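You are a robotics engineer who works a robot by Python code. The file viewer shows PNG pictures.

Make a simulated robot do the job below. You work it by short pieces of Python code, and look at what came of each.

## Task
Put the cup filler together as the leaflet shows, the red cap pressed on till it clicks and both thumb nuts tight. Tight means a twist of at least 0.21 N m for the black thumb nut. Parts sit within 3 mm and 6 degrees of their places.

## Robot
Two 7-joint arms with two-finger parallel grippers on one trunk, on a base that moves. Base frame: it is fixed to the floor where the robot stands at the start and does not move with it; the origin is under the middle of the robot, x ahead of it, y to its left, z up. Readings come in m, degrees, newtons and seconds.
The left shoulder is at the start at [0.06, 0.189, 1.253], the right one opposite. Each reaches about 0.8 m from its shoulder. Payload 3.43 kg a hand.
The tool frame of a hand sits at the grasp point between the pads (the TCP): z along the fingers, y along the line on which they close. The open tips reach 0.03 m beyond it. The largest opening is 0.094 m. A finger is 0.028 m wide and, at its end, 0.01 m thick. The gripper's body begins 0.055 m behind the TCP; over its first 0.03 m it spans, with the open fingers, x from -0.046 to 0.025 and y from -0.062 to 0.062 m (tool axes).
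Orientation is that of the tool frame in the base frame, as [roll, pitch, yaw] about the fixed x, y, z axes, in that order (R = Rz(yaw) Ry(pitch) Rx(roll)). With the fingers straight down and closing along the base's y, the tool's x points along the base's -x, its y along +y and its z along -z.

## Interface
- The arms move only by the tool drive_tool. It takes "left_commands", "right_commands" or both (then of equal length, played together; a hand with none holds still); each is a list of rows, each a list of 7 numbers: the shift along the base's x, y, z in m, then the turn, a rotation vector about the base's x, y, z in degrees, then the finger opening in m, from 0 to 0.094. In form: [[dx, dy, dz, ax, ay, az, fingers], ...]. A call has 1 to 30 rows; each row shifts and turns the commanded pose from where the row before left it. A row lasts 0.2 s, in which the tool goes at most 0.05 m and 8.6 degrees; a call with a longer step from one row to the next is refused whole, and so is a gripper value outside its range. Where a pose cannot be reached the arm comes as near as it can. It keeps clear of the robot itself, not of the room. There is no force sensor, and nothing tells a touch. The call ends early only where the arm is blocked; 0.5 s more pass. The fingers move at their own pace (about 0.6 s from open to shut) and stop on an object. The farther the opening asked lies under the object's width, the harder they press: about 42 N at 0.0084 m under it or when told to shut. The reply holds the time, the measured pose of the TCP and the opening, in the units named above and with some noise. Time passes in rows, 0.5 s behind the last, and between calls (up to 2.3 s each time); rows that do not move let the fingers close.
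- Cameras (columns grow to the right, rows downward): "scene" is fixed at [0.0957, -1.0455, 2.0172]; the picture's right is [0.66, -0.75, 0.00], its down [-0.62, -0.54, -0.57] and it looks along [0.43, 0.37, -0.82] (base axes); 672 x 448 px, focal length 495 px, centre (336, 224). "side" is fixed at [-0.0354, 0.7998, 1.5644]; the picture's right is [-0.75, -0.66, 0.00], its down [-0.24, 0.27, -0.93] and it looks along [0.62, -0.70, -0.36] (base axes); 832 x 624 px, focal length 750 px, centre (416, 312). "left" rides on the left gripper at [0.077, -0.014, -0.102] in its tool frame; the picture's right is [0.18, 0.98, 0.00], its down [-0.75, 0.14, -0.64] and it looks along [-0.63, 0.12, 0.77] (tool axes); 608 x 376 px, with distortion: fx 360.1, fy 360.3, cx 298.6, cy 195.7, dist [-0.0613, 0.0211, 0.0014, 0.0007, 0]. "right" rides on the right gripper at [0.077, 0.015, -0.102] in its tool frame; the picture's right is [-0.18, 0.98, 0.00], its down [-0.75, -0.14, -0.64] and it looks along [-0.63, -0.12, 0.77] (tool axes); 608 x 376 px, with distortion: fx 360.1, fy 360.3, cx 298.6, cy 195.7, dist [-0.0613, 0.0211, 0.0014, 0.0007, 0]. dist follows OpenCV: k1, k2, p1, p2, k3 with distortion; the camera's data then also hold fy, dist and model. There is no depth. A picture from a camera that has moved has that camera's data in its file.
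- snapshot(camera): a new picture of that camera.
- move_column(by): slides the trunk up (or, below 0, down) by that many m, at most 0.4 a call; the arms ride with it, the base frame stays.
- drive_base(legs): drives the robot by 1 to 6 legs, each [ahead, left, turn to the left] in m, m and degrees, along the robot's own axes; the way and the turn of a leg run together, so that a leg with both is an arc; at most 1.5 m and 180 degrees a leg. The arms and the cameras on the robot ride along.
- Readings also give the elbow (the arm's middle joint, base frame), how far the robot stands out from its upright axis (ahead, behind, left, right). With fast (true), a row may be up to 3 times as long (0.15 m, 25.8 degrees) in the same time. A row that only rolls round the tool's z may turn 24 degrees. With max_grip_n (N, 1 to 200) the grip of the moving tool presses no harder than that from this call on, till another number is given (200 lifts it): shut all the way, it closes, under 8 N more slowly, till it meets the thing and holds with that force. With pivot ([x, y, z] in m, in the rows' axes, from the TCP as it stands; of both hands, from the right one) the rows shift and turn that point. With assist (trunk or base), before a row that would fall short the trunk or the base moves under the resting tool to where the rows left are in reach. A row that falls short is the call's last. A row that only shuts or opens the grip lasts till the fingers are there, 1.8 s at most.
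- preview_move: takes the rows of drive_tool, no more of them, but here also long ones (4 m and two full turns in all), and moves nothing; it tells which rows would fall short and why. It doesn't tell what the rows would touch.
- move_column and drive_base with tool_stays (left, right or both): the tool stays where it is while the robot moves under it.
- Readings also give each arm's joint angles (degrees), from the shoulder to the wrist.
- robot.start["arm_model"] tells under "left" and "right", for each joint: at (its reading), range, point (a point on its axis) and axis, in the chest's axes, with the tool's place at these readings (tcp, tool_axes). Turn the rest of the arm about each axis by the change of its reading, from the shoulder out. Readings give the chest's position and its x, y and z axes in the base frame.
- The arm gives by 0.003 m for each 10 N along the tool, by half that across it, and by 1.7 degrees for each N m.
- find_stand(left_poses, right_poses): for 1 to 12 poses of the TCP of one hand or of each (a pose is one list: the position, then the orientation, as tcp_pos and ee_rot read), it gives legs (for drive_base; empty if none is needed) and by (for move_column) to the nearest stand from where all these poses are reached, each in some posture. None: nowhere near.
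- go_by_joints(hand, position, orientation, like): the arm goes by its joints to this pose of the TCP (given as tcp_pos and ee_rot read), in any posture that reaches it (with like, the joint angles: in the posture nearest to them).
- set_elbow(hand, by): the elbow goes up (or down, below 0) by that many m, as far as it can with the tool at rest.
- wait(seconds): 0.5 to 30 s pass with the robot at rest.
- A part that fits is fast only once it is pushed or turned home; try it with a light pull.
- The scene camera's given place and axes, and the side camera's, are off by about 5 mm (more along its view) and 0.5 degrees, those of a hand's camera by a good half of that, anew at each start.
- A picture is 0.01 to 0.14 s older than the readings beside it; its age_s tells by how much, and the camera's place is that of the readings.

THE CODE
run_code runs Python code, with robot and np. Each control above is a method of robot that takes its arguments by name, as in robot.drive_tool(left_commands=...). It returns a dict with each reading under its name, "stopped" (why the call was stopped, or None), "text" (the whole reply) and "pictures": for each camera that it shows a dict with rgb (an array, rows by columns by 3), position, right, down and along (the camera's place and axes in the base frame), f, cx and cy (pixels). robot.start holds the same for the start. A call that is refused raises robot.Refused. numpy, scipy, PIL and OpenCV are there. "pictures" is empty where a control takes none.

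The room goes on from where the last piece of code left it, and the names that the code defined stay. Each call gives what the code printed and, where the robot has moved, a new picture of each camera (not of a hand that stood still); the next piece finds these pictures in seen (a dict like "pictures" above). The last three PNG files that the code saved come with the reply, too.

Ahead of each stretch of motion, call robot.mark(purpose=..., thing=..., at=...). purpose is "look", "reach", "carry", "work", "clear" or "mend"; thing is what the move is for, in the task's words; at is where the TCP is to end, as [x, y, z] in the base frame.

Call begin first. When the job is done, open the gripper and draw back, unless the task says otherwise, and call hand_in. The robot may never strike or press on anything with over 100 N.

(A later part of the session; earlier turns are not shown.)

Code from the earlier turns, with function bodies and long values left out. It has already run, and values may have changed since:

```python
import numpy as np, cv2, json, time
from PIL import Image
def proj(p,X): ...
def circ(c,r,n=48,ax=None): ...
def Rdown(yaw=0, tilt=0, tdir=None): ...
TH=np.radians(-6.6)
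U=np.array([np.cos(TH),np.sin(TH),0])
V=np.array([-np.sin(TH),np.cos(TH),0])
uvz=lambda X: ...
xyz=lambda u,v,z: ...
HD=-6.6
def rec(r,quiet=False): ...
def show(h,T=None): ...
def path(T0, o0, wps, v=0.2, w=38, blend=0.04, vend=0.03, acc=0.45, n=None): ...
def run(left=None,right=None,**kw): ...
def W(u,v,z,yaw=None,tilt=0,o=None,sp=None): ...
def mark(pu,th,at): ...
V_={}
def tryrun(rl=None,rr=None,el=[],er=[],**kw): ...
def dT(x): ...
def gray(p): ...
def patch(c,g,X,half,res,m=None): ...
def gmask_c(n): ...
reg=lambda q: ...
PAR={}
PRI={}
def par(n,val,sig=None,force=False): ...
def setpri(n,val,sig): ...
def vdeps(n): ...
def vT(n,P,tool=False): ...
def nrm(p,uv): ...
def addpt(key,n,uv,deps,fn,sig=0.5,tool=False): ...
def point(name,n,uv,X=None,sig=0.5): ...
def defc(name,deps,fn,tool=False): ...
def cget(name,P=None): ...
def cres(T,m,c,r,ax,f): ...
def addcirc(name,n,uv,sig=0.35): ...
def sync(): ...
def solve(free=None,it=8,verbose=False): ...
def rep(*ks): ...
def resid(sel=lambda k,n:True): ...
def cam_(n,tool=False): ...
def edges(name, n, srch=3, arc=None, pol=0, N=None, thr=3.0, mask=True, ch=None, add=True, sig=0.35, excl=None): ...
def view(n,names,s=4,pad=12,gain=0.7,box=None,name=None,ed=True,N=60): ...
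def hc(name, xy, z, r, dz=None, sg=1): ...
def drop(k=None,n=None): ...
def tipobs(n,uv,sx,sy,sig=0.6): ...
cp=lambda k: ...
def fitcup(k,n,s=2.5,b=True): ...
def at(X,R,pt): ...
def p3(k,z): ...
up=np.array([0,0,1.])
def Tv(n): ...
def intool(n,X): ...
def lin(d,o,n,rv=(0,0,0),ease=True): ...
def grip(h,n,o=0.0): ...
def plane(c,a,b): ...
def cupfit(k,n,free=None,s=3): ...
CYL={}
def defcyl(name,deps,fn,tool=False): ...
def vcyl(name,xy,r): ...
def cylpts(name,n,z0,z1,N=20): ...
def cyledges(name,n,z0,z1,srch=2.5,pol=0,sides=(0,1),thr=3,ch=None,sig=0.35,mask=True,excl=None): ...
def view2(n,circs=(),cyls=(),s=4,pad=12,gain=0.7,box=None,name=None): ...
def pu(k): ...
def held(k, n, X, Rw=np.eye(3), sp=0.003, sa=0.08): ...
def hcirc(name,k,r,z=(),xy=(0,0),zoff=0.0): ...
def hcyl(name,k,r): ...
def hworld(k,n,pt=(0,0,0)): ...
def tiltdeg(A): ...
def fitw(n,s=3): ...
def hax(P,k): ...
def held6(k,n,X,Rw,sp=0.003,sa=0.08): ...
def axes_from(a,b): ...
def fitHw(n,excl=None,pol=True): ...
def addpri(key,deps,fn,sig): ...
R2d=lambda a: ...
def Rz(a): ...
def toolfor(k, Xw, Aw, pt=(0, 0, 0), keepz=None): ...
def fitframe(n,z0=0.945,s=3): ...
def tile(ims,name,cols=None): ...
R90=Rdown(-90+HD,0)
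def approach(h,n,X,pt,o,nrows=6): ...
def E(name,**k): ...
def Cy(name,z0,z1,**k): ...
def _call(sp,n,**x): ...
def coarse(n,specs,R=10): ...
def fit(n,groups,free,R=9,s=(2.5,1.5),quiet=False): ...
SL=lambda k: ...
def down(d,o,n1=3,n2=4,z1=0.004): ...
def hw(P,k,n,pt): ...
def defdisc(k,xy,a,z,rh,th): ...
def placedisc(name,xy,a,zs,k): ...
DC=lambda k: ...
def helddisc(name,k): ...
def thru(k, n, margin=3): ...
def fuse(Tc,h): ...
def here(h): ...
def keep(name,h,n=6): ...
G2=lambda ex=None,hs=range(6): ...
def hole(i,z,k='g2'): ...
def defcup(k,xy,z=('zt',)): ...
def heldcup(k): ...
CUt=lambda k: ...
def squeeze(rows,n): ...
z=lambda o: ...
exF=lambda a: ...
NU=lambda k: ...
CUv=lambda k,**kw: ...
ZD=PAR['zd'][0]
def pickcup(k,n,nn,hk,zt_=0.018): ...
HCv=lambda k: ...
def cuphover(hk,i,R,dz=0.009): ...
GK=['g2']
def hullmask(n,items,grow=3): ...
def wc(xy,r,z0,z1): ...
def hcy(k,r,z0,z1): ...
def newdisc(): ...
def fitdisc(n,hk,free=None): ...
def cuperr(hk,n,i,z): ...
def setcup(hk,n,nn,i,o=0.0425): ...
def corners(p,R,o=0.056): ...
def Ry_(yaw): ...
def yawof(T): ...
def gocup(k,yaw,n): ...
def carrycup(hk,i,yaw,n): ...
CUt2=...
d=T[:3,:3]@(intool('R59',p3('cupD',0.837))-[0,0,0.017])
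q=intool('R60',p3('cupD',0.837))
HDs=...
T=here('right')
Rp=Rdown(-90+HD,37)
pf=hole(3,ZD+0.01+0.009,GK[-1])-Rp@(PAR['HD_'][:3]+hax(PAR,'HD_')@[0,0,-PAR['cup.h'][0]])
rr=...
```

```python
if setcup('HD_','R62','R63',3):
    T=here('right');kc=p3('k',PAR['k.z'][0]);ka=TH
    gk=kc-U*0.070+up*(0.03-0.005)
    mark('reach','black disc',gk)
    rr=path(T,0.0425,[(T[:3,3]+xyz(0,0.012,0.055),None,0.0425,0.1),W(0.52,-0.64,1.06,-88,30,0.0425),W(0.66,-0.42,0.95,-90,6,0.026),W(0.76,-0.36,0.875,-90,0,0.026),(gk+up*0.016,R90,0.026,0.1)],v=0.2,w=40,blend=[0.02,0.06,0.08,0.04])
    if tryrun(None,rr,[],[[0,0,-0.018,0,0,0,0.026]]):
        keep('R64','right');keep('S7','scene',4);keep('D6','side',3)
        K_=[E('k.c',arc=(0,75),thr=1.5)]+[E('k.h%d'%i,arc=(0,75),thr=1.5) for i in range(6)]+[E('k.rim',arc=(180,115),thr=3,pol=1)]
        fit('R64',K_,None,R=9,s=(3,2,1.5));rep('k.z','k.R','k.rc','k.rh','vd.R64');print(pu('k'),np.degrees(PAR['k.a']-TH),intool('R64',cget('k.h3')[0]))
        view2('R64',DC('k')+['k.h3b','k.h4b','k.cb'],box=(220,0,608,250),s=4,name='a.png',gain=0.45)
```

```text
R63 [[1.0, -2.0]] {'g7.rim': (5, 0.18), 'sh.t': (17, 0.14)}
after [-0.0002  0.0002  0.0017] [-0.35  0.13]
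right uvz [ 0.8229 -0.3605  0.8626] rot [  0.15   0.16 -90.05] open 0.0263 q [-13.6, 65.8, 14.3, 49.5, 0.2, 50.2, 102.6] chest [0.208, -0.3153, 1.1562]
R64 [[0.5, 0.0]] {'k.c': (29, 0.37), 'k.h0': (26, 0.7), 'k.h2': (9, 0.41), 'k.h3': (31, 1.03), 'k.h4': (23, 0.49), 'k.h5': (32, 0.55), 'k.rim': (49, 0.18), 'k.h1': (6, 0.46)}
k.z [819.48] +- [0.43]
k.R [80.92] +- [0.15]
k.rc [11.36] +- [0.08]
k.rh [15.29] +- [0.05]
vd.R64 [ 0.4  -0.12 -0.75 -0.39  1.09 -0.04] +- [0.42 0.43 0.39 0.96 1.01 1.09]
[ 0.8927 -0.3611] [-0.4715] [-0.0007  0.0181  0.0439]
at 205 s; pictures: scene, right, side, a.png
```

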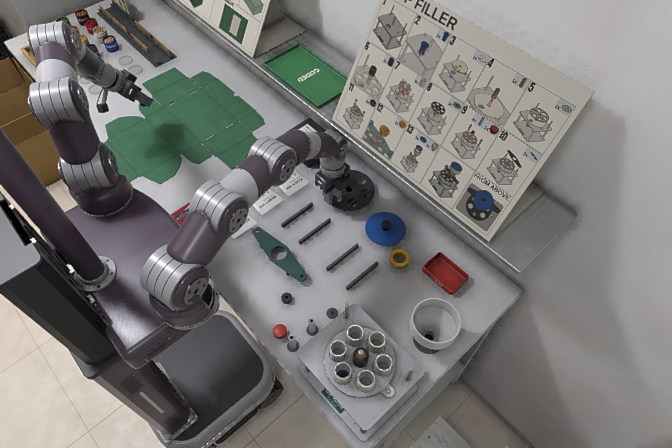

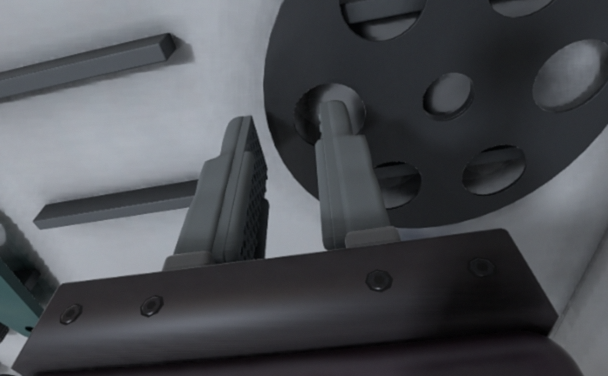

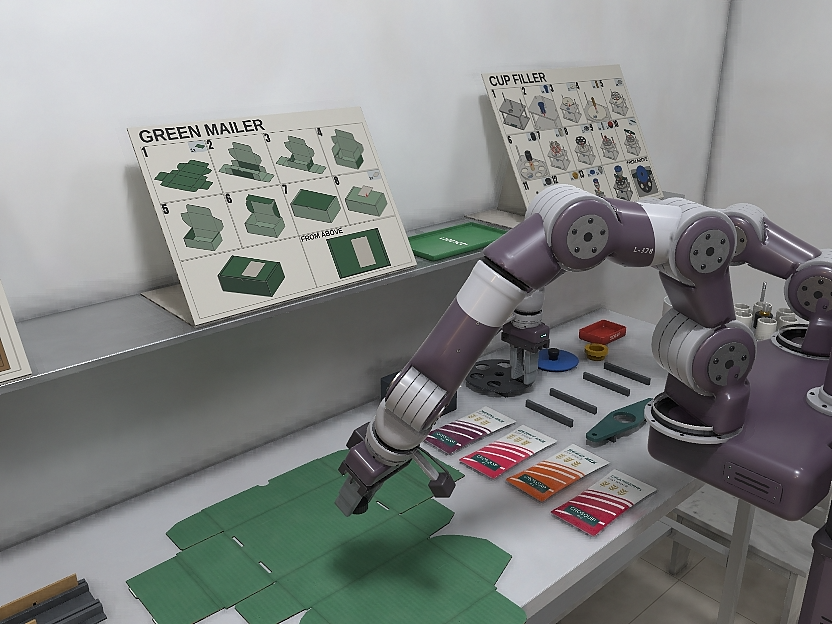

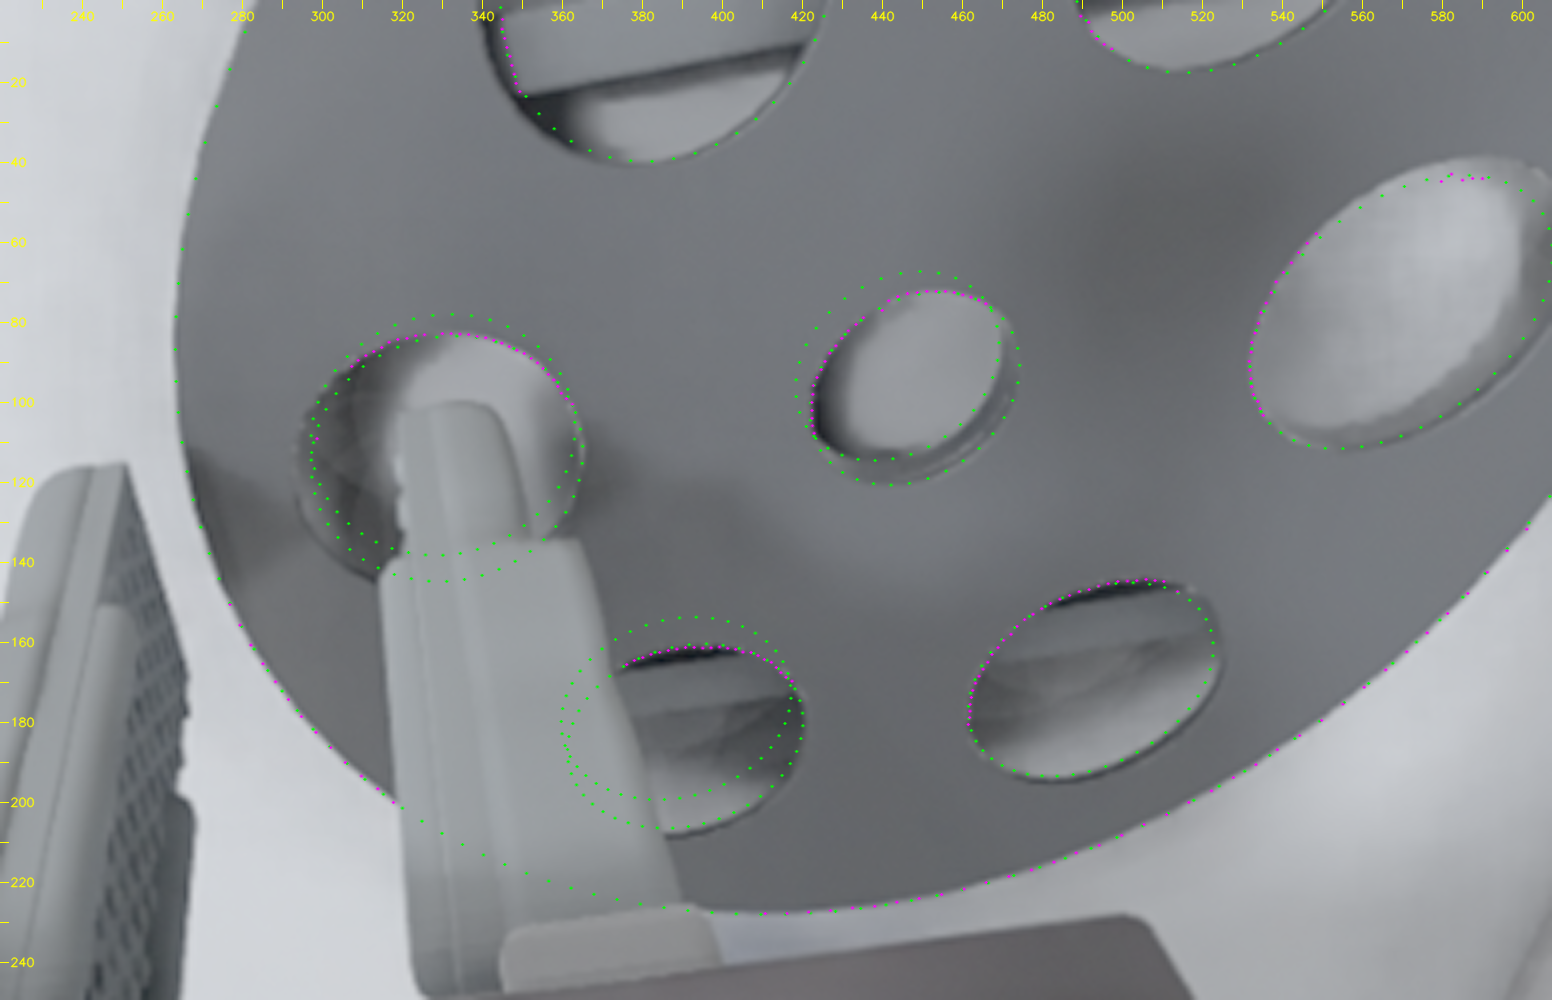

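```python
for n in('S0','D0'): drop('k',n=n)
par('k.nl',-0.002,0.001);setpri('k.z',PAR['g.z'],0.0006);setpri('k.nth',-0.005,0.0005)
for i in range(6): defc('k.h%dl'%i,['k','k.a','pcr','k.rh','k.z','k.nl'],lambda P,i=i:(np.r_[P['k']+R2d(P['k.a'][0]+i*np.pi/3)@[P['pcr'][0],0],P['k.z'][0]+P['k.nl'][0]],P['k.rh'][0]))
drop('k');PAR['k.rh'][0]=0.0162;PAR['k.z'][0]=0.8205;PAR['k.R'][0]=0.08
K_=[E('k.c',arc=(0,70),thr=1.5),E('k.cb',arc=(180,50),thr=2,pol=-1),E('k.rim',arc=(180,115),thr=3,pol=1)]+[E('k.h%d'%i,arc=(0,70),thr=1.5) for i in(0,3,4,5)]+[E('k.h%dl'%i,arc=(180,55),thr=1.5,pol=-1) for i in range(6)]
solve(free=['vd.R64']);fit('R64',K_,['k','k.a','vd.R64'],R=4,s=(3,2));fit('R64',K_,None,R=0,s=(2,1.5))
rep('k.z','k.R','k.rc','k.rh','k.nl','k.nth','pcr','vd.R64');print(pu('k'),np.degrees(PAR['k.a']-TH),intool('R64',cget('k.h3')[0]))
view2('R64',DC('k')+['k.h3l','k.h5l','k.cb'],box=(250,30,608,230),s=4,name='a.png',gain=0.45)
```

```text
R64 [[-1.0, -0.5]] {'k.c': (28, 0.39), 'k.cb': (14, 0.16), 'k.rim': (49, 1.1), 'k.h0': (37, 0.2), 'k.h3': (42, 0.41), 'k.h4': (23, 0.73), 'k.h5': (34, 0.5), 'k.h0l': (20, 0.22), 'k.h1l': (7, 0.16), 'k.h2l': (25, 0.71), 'k.h3l': (6, 0.5), 'k.h4l': (9, 0.16), 'k.h5l': (27, 0.23)}
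R64 [None] {'k.c': (27, 0.37), 'k.cb': (14, 0.08), 'k.rim': (49, 0.15), 'k.h0': (35, 0.34), 'k.h3': (42, 0.29), 'k.h4': (22, 0.43), 'k.h5': (35, 0.34), 'k.h0l': (20, 0.17), 'k.h1l': (7, 0.19), 'k.h2l': (26, 0.34), 'k.h3l': (5, 0.39), 'k.h4l': (8, 0.12), 'k.h5l': (27, 0.31)}
k.z [820.71] +- [0.45]
k.R [79.46] +- [0.15]
k.rc [11.13] +- [0.07]
k.rh [15.91] +- [0.05]
k.nl [-1.35] +- [0.17]
k.nth [-5.17] +- [0.19]
pcr [51.84] +- [0.04]
vd.R64 [-0.   -0.    0.6   0.02  0.44  0.  ] +- [0.6  0.6  0.45 0.89 0.89 1.1 ]
[ 0.8918 -0.36  ] [0.0881] [0.0003 0.017  0.0413]
at 205 s; pictures: a.png
```

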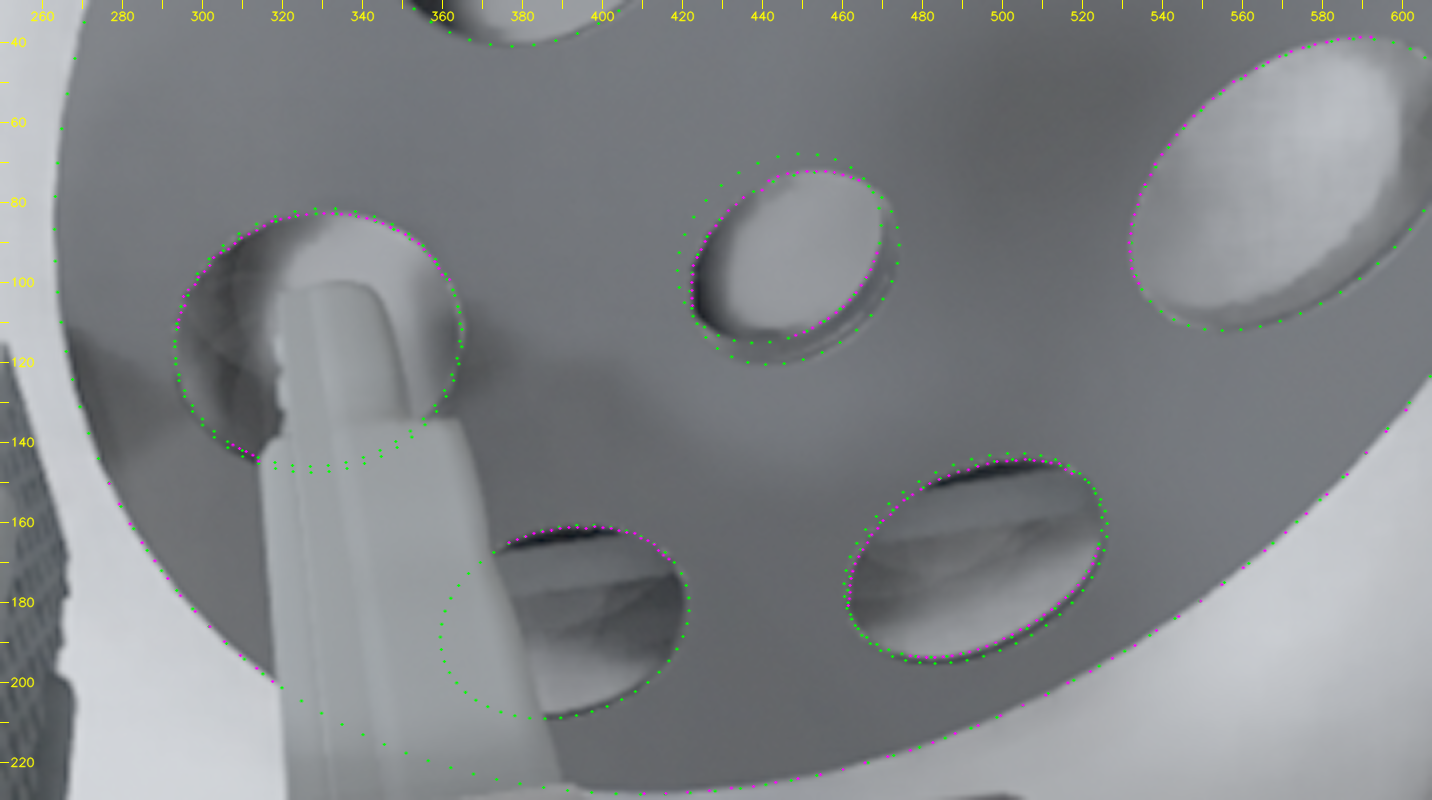

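```python
run(right=approach('right','R64',cget('k.h3')[0],[0,0.0181,0.0245],0.026,6));show('right');keep('R65','right')
fit('R65',K_,['vd.R65'],R=6,quiet=True);q=intool('R65',cget('k.h3')[0]);print(q);rep('vd.R65')
if 0.0225<q[2]<0.026 and abs(q[0])<0.002:
    grip('right',40)
    held6('Hk','R65',p3('k',PAR['k.z'][0]),Rz(PAR['k.a'][0]));helddisc('Hk','k')
    for i in range(6): hcirc('Hk.h%dl'%i,'Hk','k.rh','k.nl',xy=PAR['pcr'][0]*np.array([np.cos(i*np.pi/3),np.sin(i*np.pi/3)]))
    HK=[E('Hk.c',arc=(0,70),thr=1.5),E('Hk.cb',arc=(180,50),thr=2,pol=-1),E('Hk.rim',arc=(180,115),thr=3,pol=1)]+[E('Hk.h%d'%i,arc=(0,70),thr=1.5) for i in(0,3,4,5)]+[E('Hk.h%dl'%i,arc=(180,55),thr=1.5,pol=-1) for i in range(6)]
    mark('carry','black disc onto the cups',xyz(0.442,-0.795,0.99))
    run(right=lin(xyz(-0.006,0,0.014),0,3));show('right');keep('R66','right');fit('R66',HK,['Hk'],R=6);rep('Hk')
    X,A=hworld('Hk','R66');print(uvz(X),tiltdeg(A),np.degrees(np.arctan2(A[:,0]@V,A[:,0]@U)))
```

```text
right uvz [ 0.8224 -0.3602  0.8458] rot [ -0.01   0.12 -90.02] open 0.0263 q [-13.7, 68.4, 14.2, 48.0, 0.2, 49.3, 102.8] chest [0.208, -0.3153, 1.1562]
[-0.0005  0.0181  0.0248]
vd.R65 [ 0.61 -0.54  0.29 -0.48 -0.68  0.69] +- [0.07 0.04 0.11 0.77 0.8  0.6 ]
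grip right 0.0189
right uvz [ 0.8173 -0.3599  0.8584] rot [ -0.32   0.05 -90.1 ] open 0.0189 q [-13.8, 64.8, 15.4, 50.9, 0.3, 49.1, 102.9] chest [0.2081, -0.3154, 1.1562]
R66 [[2.0, -2.5]] {'Hk.c': (28, 0.52), 'Hk.cb': (14, 0.45), 'Hk.rim': (24, 0.25), 'Hk.h0': (29, 0.31), 'Hk.h3': (29, 0.35), 'Hk.h4': (33, 0.41), 'Hk.h5': (36, 0.42), 'Hk.h0l': (6, 0.08), 'Hk.h2l': (28, 0.14), 'Hk.h4l': (25, 0.3), 'Hk.h5l': (29, 0.78), 'Hk.h1l': (11, 0.13)}
Hk [ 1.06 70.23 24.52  0.7  -2.33 18.8 ] +- [0.07 0.05 0.11 1.26 1.36 0.96]
[ 0.8874 -0.3589  0.8335] [ 0.21 -0.02] 1.1342809038618897
at 208 s; pictures: scene, right, side
```

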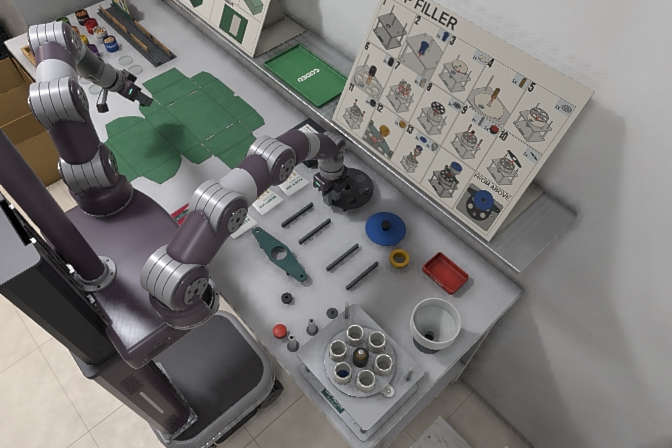

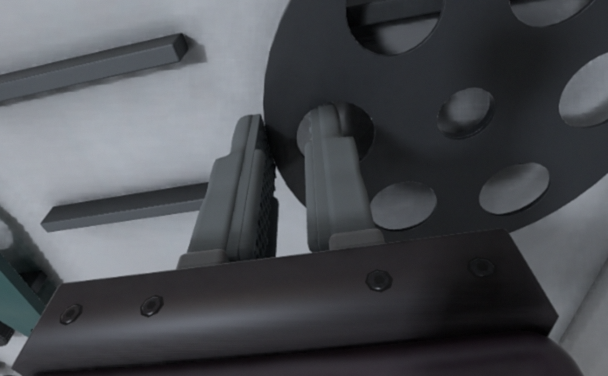

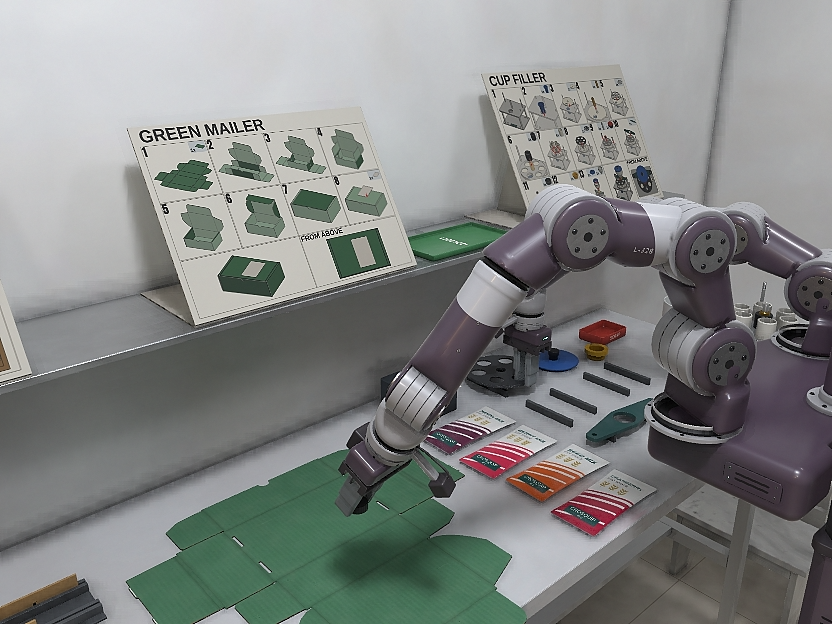

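```python
ZD=PAR['zd'][0];T=here('right');GA=PAR[GK[-1]+'.a'][0]
pf,Rf=toolfor('Hk',p3('b2',ZD+0.05+0.004+0.005),Rz(GA))
rr=path(T,0,[(xyz(0.73,-0.365,0.885),None,0,0.14),(xyz(0.59,-0.46,1.03),None,0),(xyz(0.50,-0.63,1.05),Rf,0),(np.r_[pf[:2],1.045],Rf,0,0.14),(pf,Rf,0,0.05)],v=0.19,blend=[0.05,0.08,0.08,0.012],vend=0.02)
if tryrun(None,rr):
    keep('R67','right')
    par('ct',PAR[GK[-1]],0.001);par('ct.a',GA,0.01)
    for i in range(6):
        par('c%d'%i,hole(i,0,GK[-1])[:2],0.0006);defcup('c%d'%i,PAR['c%d'%i],('zd','w.th'))
    view2('R67',['Hk.c','sh.t','b2.to']+['c%d.ti'%i for i in range(6)]+['Hk.h%d'%i for i in range(6)]+['pR.b'],box=(230,0,608,280),s=4,name='a.png',gain=0.6)
```

```text
right uvz [ 0.4398 -0.7948  1.0035] rot [  0.1    0.42 -90.6 ] open 0.0182 q [64.9, 9.1, 31.8, 102.3, 0.6, 37.0, 24.2] chest [0.2054, -0.3161, 1.1509]
at 214 s; pictures: scene, right, side, a.png
```

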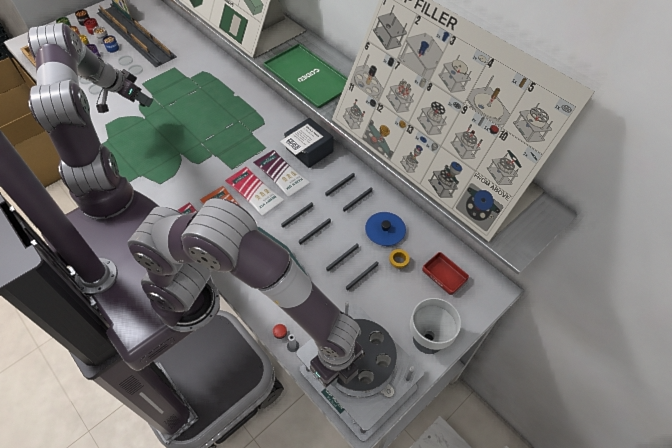

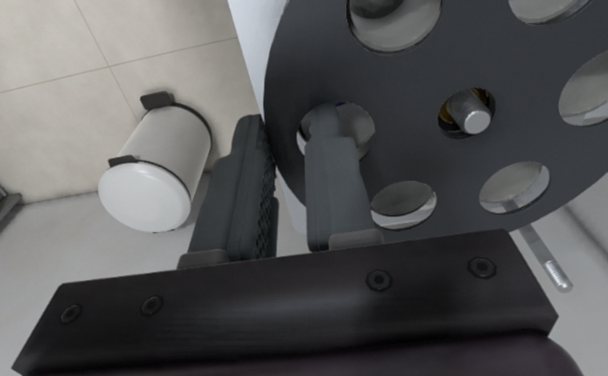

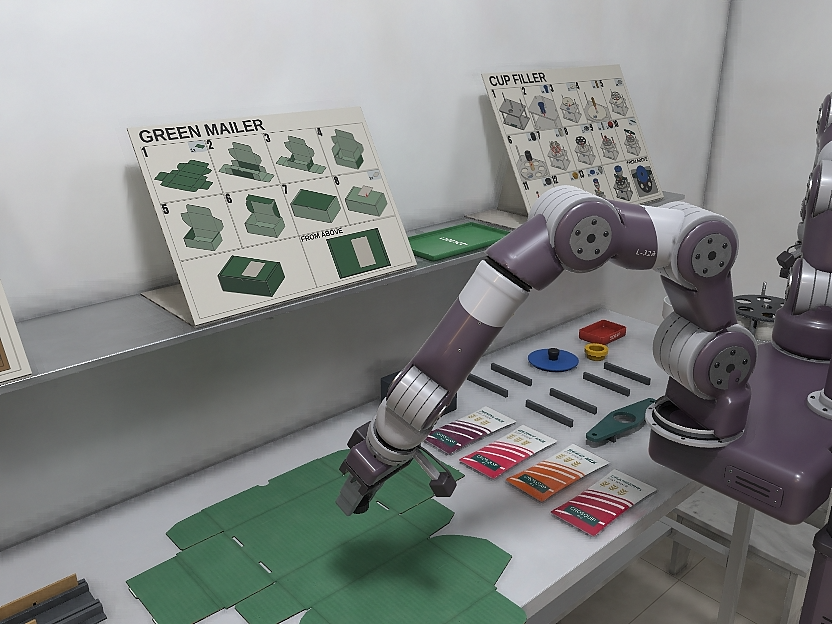

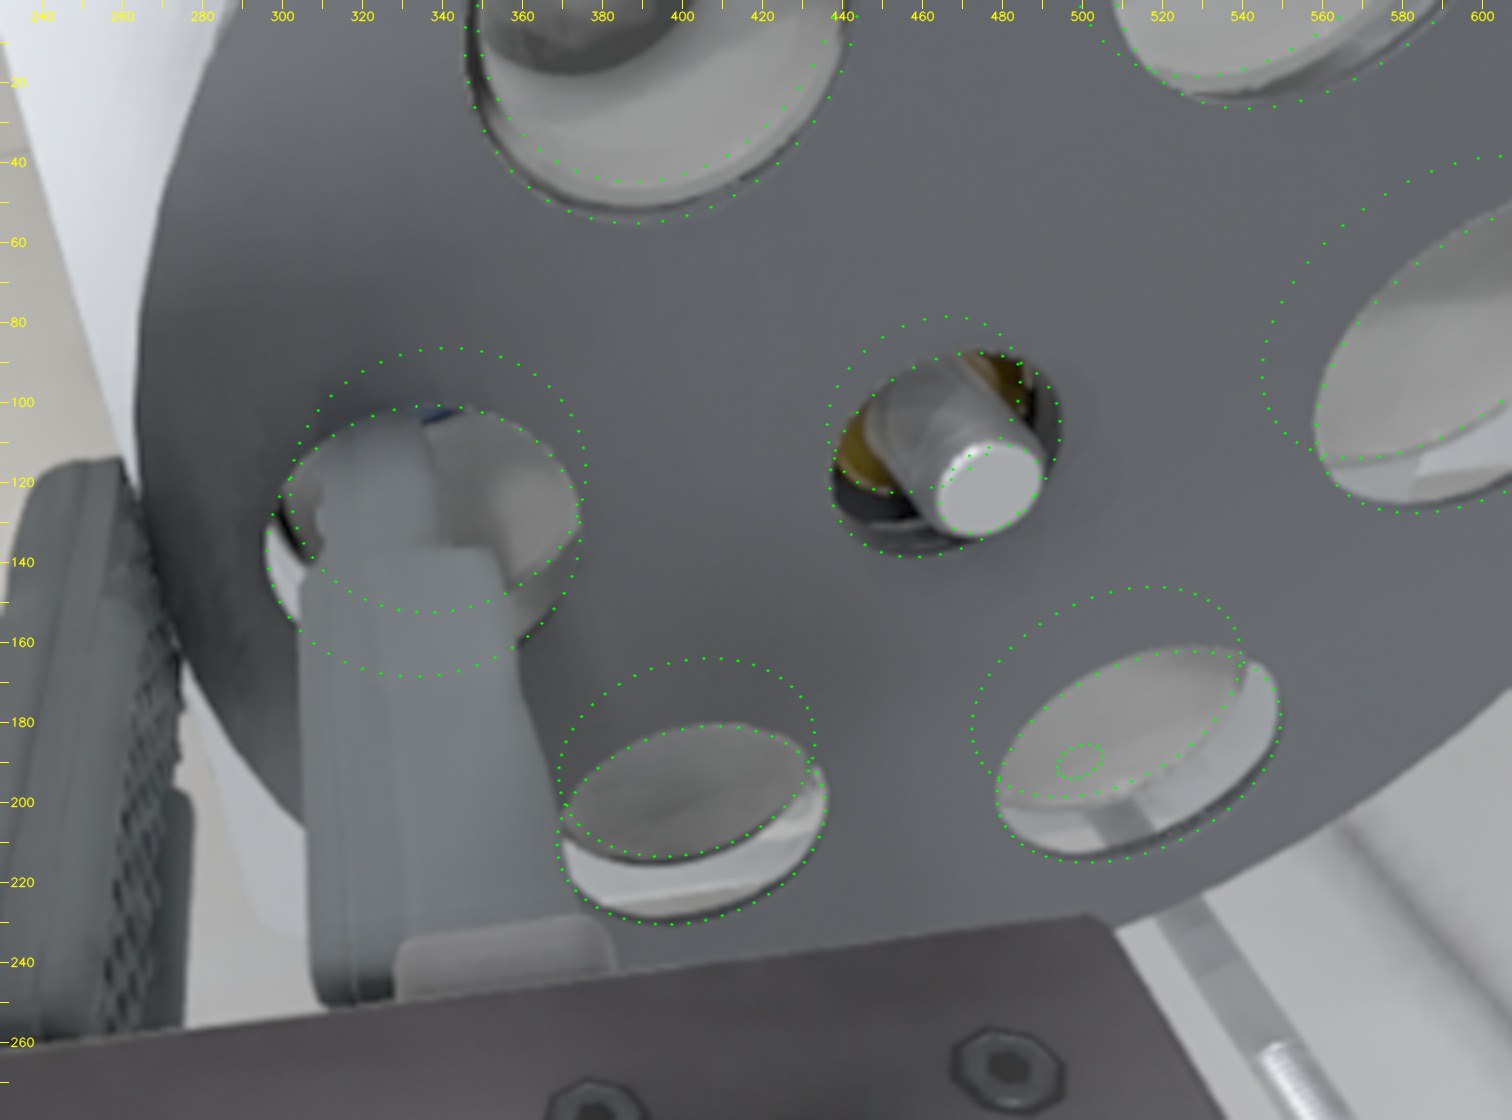

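```python
drop('Hk');fit('R67',HK,['Hk'],R=3);rep('Hk')
for n,L in (('R58r',[0,1,2,4,5]),('R63r',[0,1,2,3])):
    zd=PAR['zd'][0];exs=hullmask(n,[wc(PAR['sh'],0.0065,zd+0.05,zd+0.067)])
    sp=[E('sh.t',arc=(180,80),thr=2)]+[E('c%d.ti'%i,pol=1,arc=(0,100) if n=='R58r' else (0,70),thr=4,excl=exs) for i in L]
    fit(n,sp,['vd.'+n]+['c%d'%i for i in range(6)],R=4,quiet=True)
for i in range(6): edges('c%d.ti'%i,'S7',1.2,pol=1,sig=0.6)
def thruk(n):
    m=np.zeros(V_[n]['rgb'].shape[:2],np.uint8);c=cam_(n,True)
    for h,h2 in [('.c','.cb')]+[('.h%d'%i,'.h%dl'%i) for i in range(6)]:
        ms=[]
        for q in(h,h2):
            x,r,ax=cget('Hk'+q);t=np.zeros_like(m);cv2.fillPoly(t,[np.round(proj(c,circ(x,r,60,ax))).astype(np.int32)],1);ms.append(t)
        m|=ms[0]&ms[1]
    m=cv2.erode(m,np.ones((5,5),np.uint8));return lambda a:not m[int(a[1]),int(a[0])]
ex=thruk('R67');exb=lambda a:not(a[1]>228 and a[0]>512+(a[1]-228)*0.6)
fit('R67',[E('sh.t',pol=-1,arc=(180,90),thr=3),Cy('pR.c',0.955,0.982,pol=1,mask=False,excl=exb)]+[E('c%d.tt'%i,arc=(180,60),thr=3,excl=ex,sig=0.7) for i in(0,4,5)],None,R=4)
rep('vd.R67','Hk','sh.h')
cs=np.array([PAR['c%d'%i] for i in range(6)]);cc=cs.mean(0);ang=np.mean([(np.arctan2(*(cs[i]-cc)[::-1])-i*np.pi/3-TH+np.pi)%(2*np.pi)-np.pi for i in range(6)])+TH
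print('ring',uvz(np.r_[cc,0]),np.degrees(ang-TH),np.round([uvz(np.r_[cs[i],0]-hole(i,0,GK[-1]))[:2]*1000 for i in range(6)],1),pu('b2'),pu('sh'))
X,A=hworld('Hk','R67',(0,0,-0.005));print(uvz(X-p3('b2',PAR['zd'][0]+PAR['br.L'][0])),tiltdeg(A),np.degrees(np.arctan2(A[1,0],A[0,0])-ang))
```

```text
R67 [[0.0, -1.0]] {'Hk.c': (30, 0.34), 'Hk.cb': (6, 0.62), 'Hk.rim': (23, 0.36), 'Hk.h0': (30, 0.37), 'Hk.h3': (31, 0.68), 'Hk.h4': (39, 0.44), 'Hk.h5': (36, 0.41), 'Hk.h0l': (6, 0.2), 'Hk.h1l': (8, 0.18), 'Hk.h2l': (18, 0.71), 'Hk.h3l': (9, 0.35), 'Hk.h4l': (26, 0.33), 'Hk.h5l': (29, 0.88)}
Hk [ 1.05 70.4  25.01 -0.95  0.96 21.91] +- [0.08 0.05 0.12 1.32 1.37 0.98]
R67 [[0.0, 1.0]] {'sh.t': (17, 0.19), 'pR.c': (38, 0.09), 'c0.tt': (12, 0.14), 'c4.tt': (27, 0.23), 'c5.tt': (25, 0.55)}
vd.R67 [-0.1   0.01  0.26  0.33 -0.01 -0.29] +- [0.29 0.23 0.39 1.01 1.05 0.81]
Hk [ 1.18 70.41 24.81  0.1   0.41 23.16] +- [0.16 0.09 0.26 1.41 1.38 1.18]
sh.h [66.7] +- [0.15]
ring [ 0.5126 -0.7954  0.    ] -0.15241692466358983 [[ 0.2  0.6]
 [ 1.2  0.1]
 [ 0.3 -0.7]
 [-0.3  1.1]
 [-1.  -0. ]
 [-0.5 -0.9]] [ 0.5121 -0.7948] [ 0.5125 -0.7953]
[-0.0019  0.0006  0.0062] [-0.04 -0.35] 1.0502024488158541
at 214 s; pictures: none, as the robot has not moved
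```

```python
show('right'); show('left')
print(ang,cc, uvz(np.r_[cc[:2],0]) if len(cc)>=2 else None)
print([k for k in PAR if k.startswith('Hk') or k.startswith('kd') or k.startswith('bd')])
for k in PAR:
    if k.startswith('Hk'): print(k,np.round(PAR[k],4))
print(HK)
p=V_['R67']; Image.fromarray(cv2.resize(p['rgb'].astype(np.uint8),None,fx=2.5,fy=2.5,interpolation=cv2.INTER_CUBIC)).save('a.png')
X,A=hworld('Hk','R67'); print(uvz(X),A)
print(sorted(PAR.keys()))
```

```text
right uvz [ 0.4398 -0.7948  1.0035] rot [  0.1    0.42 -90.6 ] open 0.0182 q [64.9, 9.1, 31.8, 102.3, 0.6, 37.0, 24.2] chest [0.2054, -0.3161, 1.1509]
left uvz [0.5788 0.2707 0.9627] rot [  0.15 -30.38   9.78] open 0.0282 q [64.8, 17.2, 48.9, 77.0, 55.5, 29.7, -101.8] chest [0.2054, -0.3161, 1.1509]
-0.11785190780276954 [ 0.4178 -0.849 ] [ 0.5126 -0.7954  0.    ]
['Hk']
Hk [0.0012 0.0704 0.0248 0.0001 0.0004 0.0232]
[('e', 'Hk.c', {'arc': (0, 70), 'thr': 1.5}), ('e', 'Hk.cb', {'arc': (180, 50), 'thr': 2, 'pol': -1}), ('e', 'Hk.rim', {'arc': (180, 115), 'thr': 3, 'pol': 1}), ('e', 'Hk.h0', {'arc': (0, 70), 'thr': 1.5}), ('e', 'Hk.h3', {'arc': (0, 70), 'thr': 1.5}), ('e', 'Hk.h4', {'arc': (0, 70), 'thr': 1.5}), ('e', 'Hk.h5', {'arc': (0, 70), 'thr': 1.5}), ('e', 'Hk.h0l', {'arc': (180, 55), 'thr': 1.5, 'pol': -1}), ('e', 'Hk.h1l', {'arc': (180, 55), 'thr': 1.5, 'pol': -1}), ('e', 'Hk.h2l', {'arc': (180, 55), 'thr': 1.5, 'pol': -1}), ('e', 'Hk.h3l', {'arc': (180, 55), 'thr': 1.5, 'pol': -1}), ('e', 'Hk.h4l', {'arc': (180, 55), 'thr': 1.5, 'pol': -1}), ('e', 'Hk.h5l', {'arc': (180, 55), 'thr': 1.5, 'pol': -1})]
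[ 0.5102 -0.7943  0.9786] [[ 0.9951  0.0994 -0.0014]
 [-0.0994  0.995  -0.0059]
 [ 0.0008  0.0061  1.    ]]
['HA', 'HB2', 'HC', 'HD_', 'HE', 'HF', 'Hb', 'Hch', 'Hg', 'Hk', 'Hs', 'Hw', 'b2', 'bolt', 'br', 'br.L', 'br.ri', 'br.ro', 'br.z', 'br.zb', 'c0', 'c1', 'c2', 'c3', 'c4', 'c5', 'cal.left', 'cal.right', 'cal.scene', 'cal.side', 'ch', 'ch.h', 'ch.rb', 'ch.ri', 'ch.ro', 'ct', 'ct.a', 'cup.c', 'cup.h', 'cup.nc', 'cup.ri', 'cup.ro', 'cup.rt', 'cupA', 'cupB', 'cupC', 'cupD', 'cupE', 'cupF', 'cupF2', 'fa', 'g', 'g.R', 'g.a', 'g.nth', 'g.rc', 'g.rh', 'g.th', 'g.z', 'g2', 'g2.a', 'g3', 'g3.a', 'g4', 'g4.a', 'g5', 'g5.a', 'g6', 'g6.a', 'g7', 'g7.a', 'hp', 'hp.ri', 'hp.ro', 'hp.z', 'hp.zc', 'k', 'k.R', 'k.a', 'k.nl', 'k.nth', 'k.rc', 'k.rh', 'k.z', 'nut.h', 'nut.ri', 'nut.ro', 'nut2', 'out', 'out.r', 'p.brC', 'p.brL', 'p.brR', 'p.brass', 'p.cupA', 'p.cupB', 'p.cupC', 'p.cupD', 'p.cupE', 'p.gC', 'p.kC', 'p.postLt', 'p.postRt', 'p.sht', 'p.sl1', 'p.sl2', 'p.spacer', 'p.wC', 'p.wH', 'p.wT', 'p.yel', 'pL', 'pR', 'pcr', 'pin', 'pin.h', 'pin.r', 'pinv', 'post.h', 'post.r', 'post.rt', 'pu', 'pv', 'sh', 'sh.h', 'sh.r', 'sh.rt', 'sl.ri', 'sl.ro', 'sl.z', 'sl1', 'sl2', 'sp', 'sp.h', 'sp.ri', 'sp.ro', 't0', 't1', 't10', 't100', 't101', 't102', 't103', 't104', 't105', 't106', 't107', 't108', 't109', 't11', 't110', 't111', 't112', 't113', 't114', 't115', 't116', 't117', 't118', 't119', 't12', 't120', 't121', 't122', 't123', 't124', 't125', 't126', 't127', 't128', 't129', 't13', 't130', 't131', 't132', 't133', 't134', 't14', 't15', 't16', 't17', 't18', 't19', 't2', 't20', 't21', 't22', 't23', 't24', 't25', 't26', 't27', 't28', 't29', 't3', 't30', 't31', 't32', 't33', 't34', 't35', 't36', 't37', 't38', 't39', 't4', 't40', 't41', 't42', 't43', 't44', 't45', 't46', 't47', 't48', 't49', 't5', 't50',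 't51', 't52', 't53', 't54', 't55', 't56', 't57', 't58', 't59', 't6', 't60', 't61', 't62', 't63', 't64', 't65', 't66', 't67', 't68', 't69', 't7', 't70', 't71', 't72', 't73', 't74', 't75', 't76', 't77', 't78', 't79', 't8', 't80', 't81', 't82', 't83', 't84', 't85', 't86', 't87', 't88', 't89', 't9', 't90', 't91', 't92', 't93', 't94', 't95', 't96', 't97', 't98', 't99', 'tip', 'vd.L0', 'vd.L1', 'vd.L10', 'vd.L11', 'vd.L12', 'vd.L13', 'vd.L14', 'vd.L15', 'vd.L16', 'vd.L17', 'vd.L2', 'vd.L3', 'vd.L4', 'vd.L5', 'vd.L6', 'vd.L7', 'vd.L9', 'vd.R0', 'vd.R1', 'vd.R10', 'vd.R12', 'vd.R13', 'vd.R14', 'vd.R15', 'vd.R16', 'vd.R17', 'vd.R18', 'vd.R19', 'vd.R2', 'vd.R20', 'vd.R21', 'vd.R23', 'vd.R24', 'vd.R25', 'vd.R26', 'vd.R27', 'vd.R28', 'vd.R29', 'vd.R3', 'vd.R31', 'vd.R32', 'vd.R33', 'vd.R34', 'vd.R35', 'vd.R36', 'vd.R37', 'vd.R38', 'vd.R39', 'vd.R4', 'vd.R40', 'vd.R41', 'vd.R42', 'vd.R43', 'vd.R44', 'vd.R44g', 'vd.R45', 'vd.R46', 'vd.R46r', 'vd.R47', 'vd.R48', 'vd.R48g', 'vd.R49', 'vd.R5', 'vd.R50', 'vd.R50r', 'vd.R51', 'vd.R52', 'vd.R52g', 'vd.R53', 'vd.R54', 'vd.R54r', 'vd.R55', 'vd.R56', 'vd.R56g', 'vd.R57', 'vd.R58', 'vd.R58r', 'vd.R59', 'vd.R60', 'vd.R61', 'vd.R62', 'vd.R63', 'vd.R63r', 'vd.R64', 'vd.R65', 'vd.R66', 'vd.R67', 'vd.R7', 'vd.R8', 'vd.R9', 'w', 'w.R', 'w.nth', 'w.o', 'w.rc', 'w.ro', 'w.rt', 'w.t', 'w.th', 'w.z', 'w2', 'w2.a', 'zd', 'zt']
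at 214 s; pictures: a.png
```

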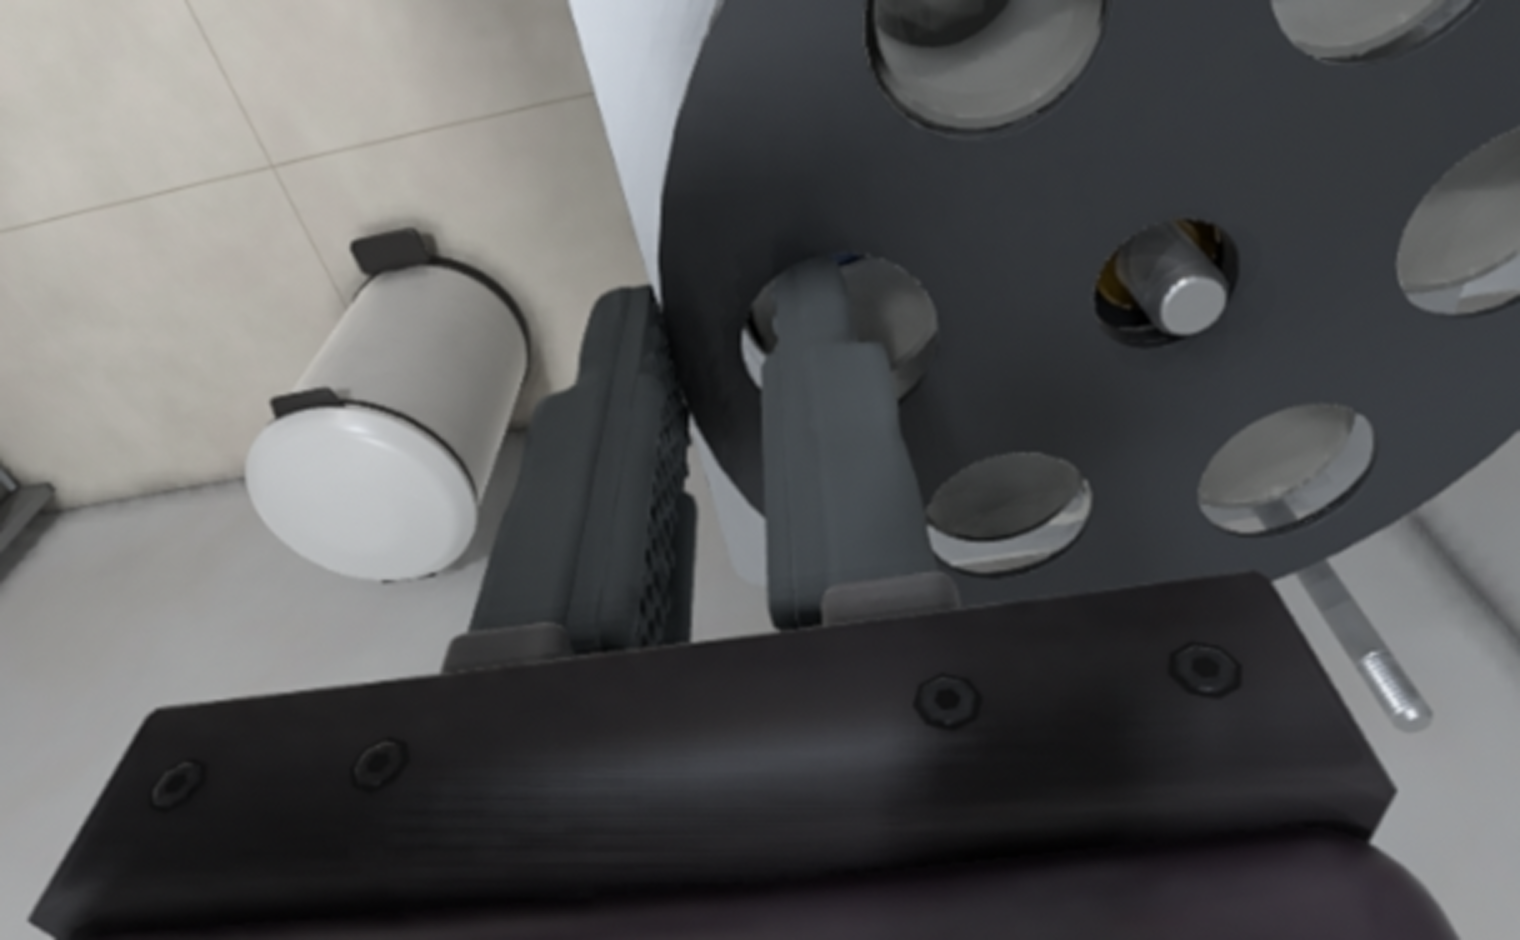

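```python
rep('k.nth','k.nl','k.rh','k.rc','cup.ri','cup.ro','cup.rt','cup.h','sp.h')
X,A=hworld('Hk','R67');T=Tv('R67')
Rr=Rz(np.radians(-1.05))
d=(Rr@(T[:3,3]-X)+X-T[:3,3])+0.0021*U-0.0009*V
print(d@U,d@V)
rows=lin(d*[1,1,0]-up*0.002,0.0,2,rv=(0,0,-1.05),ease=False)+lin(-up*0.006,0.0,3,ease=False)
mark('carry','black disc',T[:3,3]+d-up*0.0125)
tryrun(None,rows,max_grip_n=40)
keep('R68','right')
fit('R68',HK+[E('sh.t'),Cy('pR.c',0.03,0.06)],['Hk','vd.R68']) if False else None
p=V_['R68']; Image.fromarray(cv2.resize(p['rgb'].astype(np.uint8),None,fx=2.5,fy=2.5,interpolation=cv2.INTER_CUBIC)).save('a.png')
X,A=hworld('Hk','R68'); print(uvz(X),A)
```

```text
k.nth [-5.13] +- [0.11]
k.nl [-1.47] +- [0.09]
k.rh [15.97] +- [0.03]
k.rc [11.12] +- [0.04]
cup.ri [16.17] +- [0.03]
cup.ro [19.01] +- [0.04]
cup.rt [17.42] +- [0.09]
cup.h [42.01] +- [0.1]
sp.h [33.13] +- [0.21]
0.0021000268990241894 0.0003911504196890916
right uvz [ 0.4431 -0.7945  0.9938] rot [  0.25   0.34 -91.63] open 0.0182 q [64.4, 10.2, 32.5, 102.0, 0.8, 35.4, 25.6] chest [0.2053, -0.316, 1.1509]
[ 0.5137 -0.7951  0.9693] [[ 0.993   0.1176 -0.0043]
 [-0.1176  0.993  -0.0041]
 [ 0.0038  0.0046  1.    ]]
at 215 s; pictures: scene, right, side, a.png
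```

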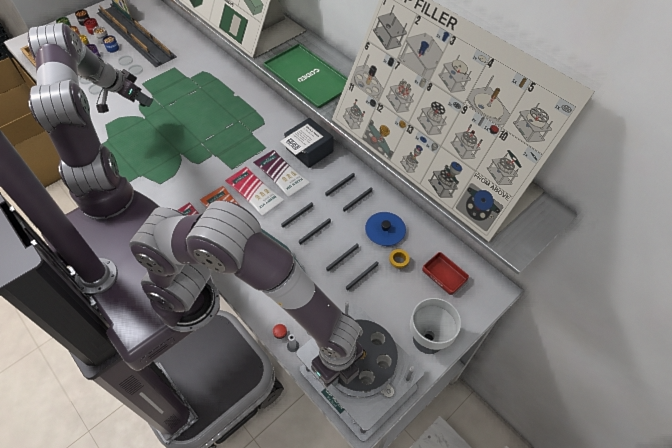

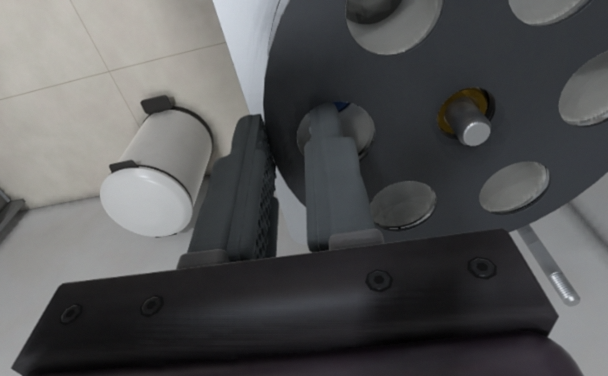

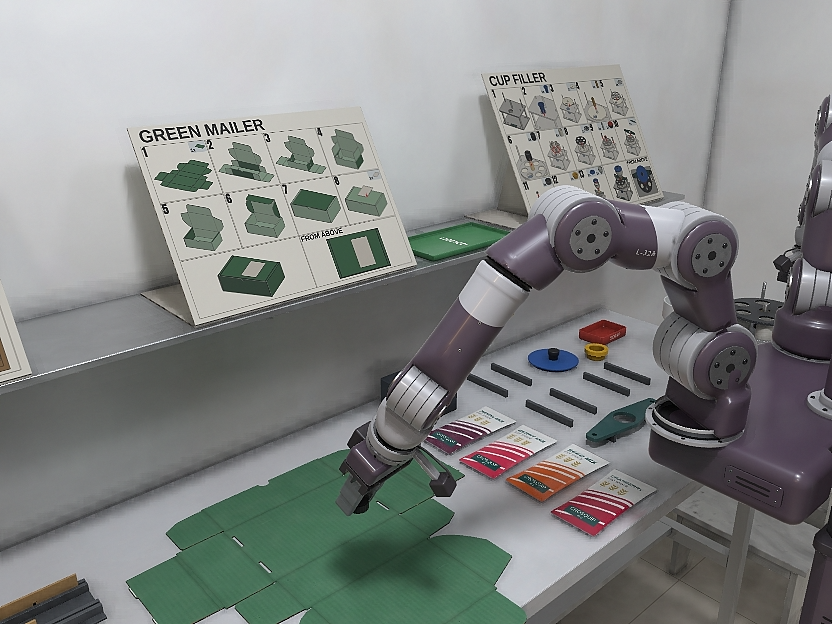

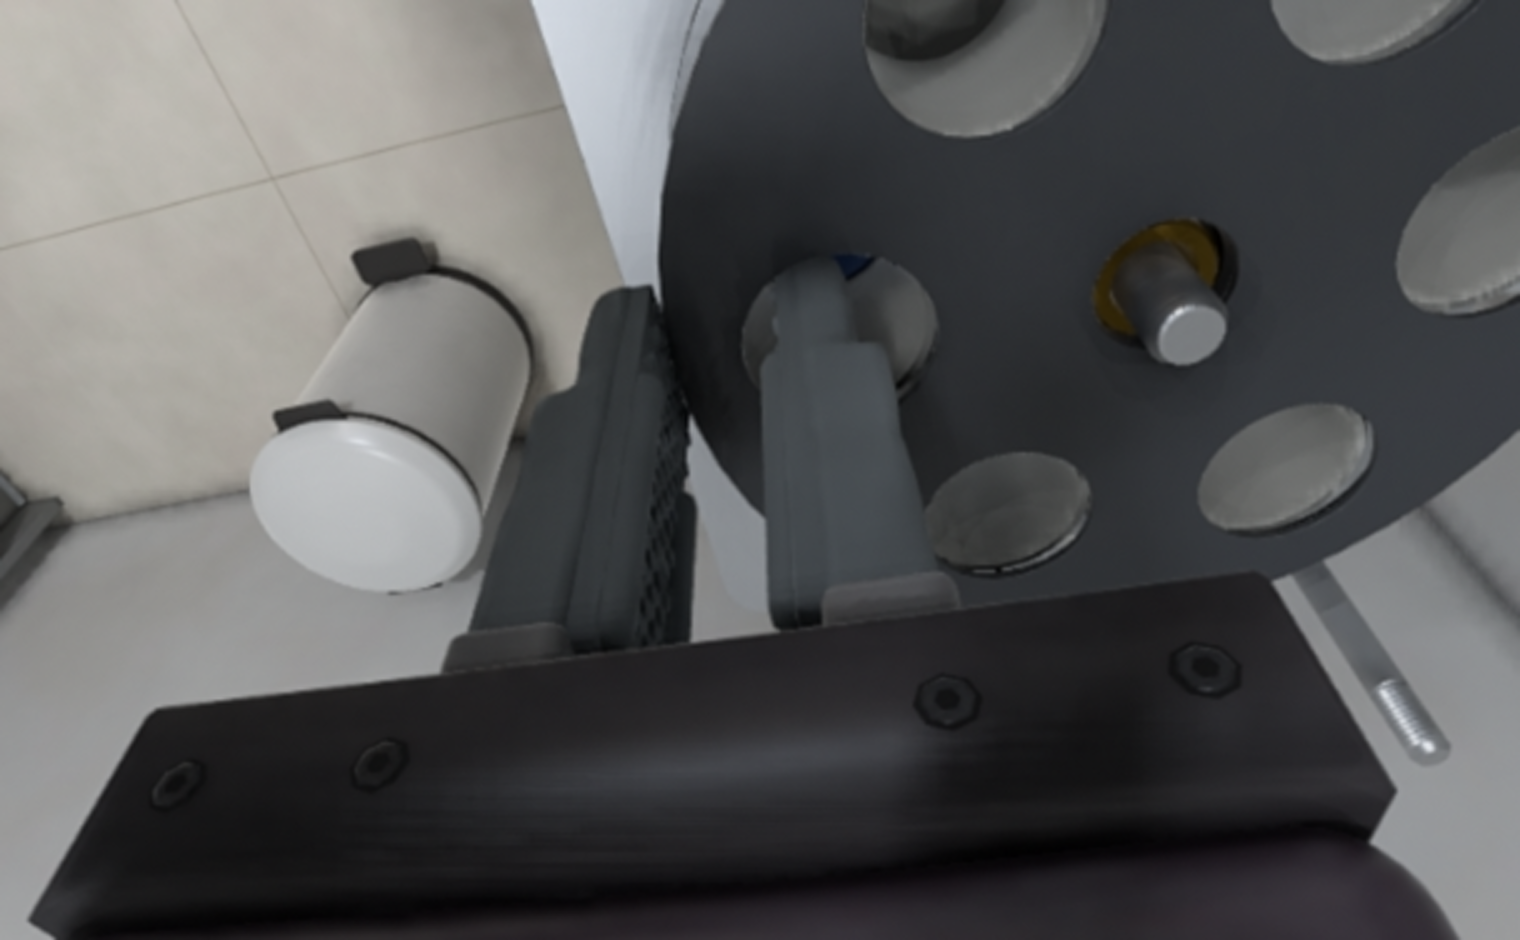

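```python
print(CYL['pR.c'][1](PAR))
fit('R68',[HK],['Hk'],R=2)
fit('R68',[[E('sh.t')]],['vd.R68'],R=5)
print(cget('pR.t'))
view2('R68',['sh.t','pR.t','Hk.c','Hk.cb','Hk.rim']+['c%d.tt'%i for i in range(6)]+['Hk.h%d'%i for i in range(6)],[],s=3,box=(250,0,608,320),name='a.png')
X,A=hworld('Hk','R68'); print(uvz(X),A, uvz(cget('sh.t')[0]))
```

```text
(array([ 0.4578, -0.9538,  0.    ]), array([0., 0., 1.]), np.float64(0.0038077838662073046))
R68 [[0.0, 0.0]] {'Hk.c': (30, 0.55), 'Hk.cb': (10, 0.88), 'Hk.rim': (24, 0.22), 'Hk.h0': (29, 0.28), 'Hk.h3': (31, 0.49), 'Hk.h4': (39, 0.34), 'Hk.h5': (36, 0.21), 'Hk.h0l': (6, 0.29), 'Hk.h1l': (9, 0.19), 'Hk.h2l': (37, 0.23), 'Hk.h3l': (6, 0.19), 'Hk.h4l': (25, 0.4), 'Hk.h5l': (25, 0.95)}
R68 [[-1.5, -1.0]] {'sh.t': (37, 0.6)}
(array([ 0.4578, -0.9538,  0.9977]), 0.003, None)
[ 0.5141 -0.7954  0.9693] [[ 0.993   0.1178 -0.0037]
 [-0.1178  0.993  -0.0042]
 [ 0.0032  0.0046  1.    ]] [ 0.5125 -0.7953  0.9844]
at 215 s; pictures: a.png
```

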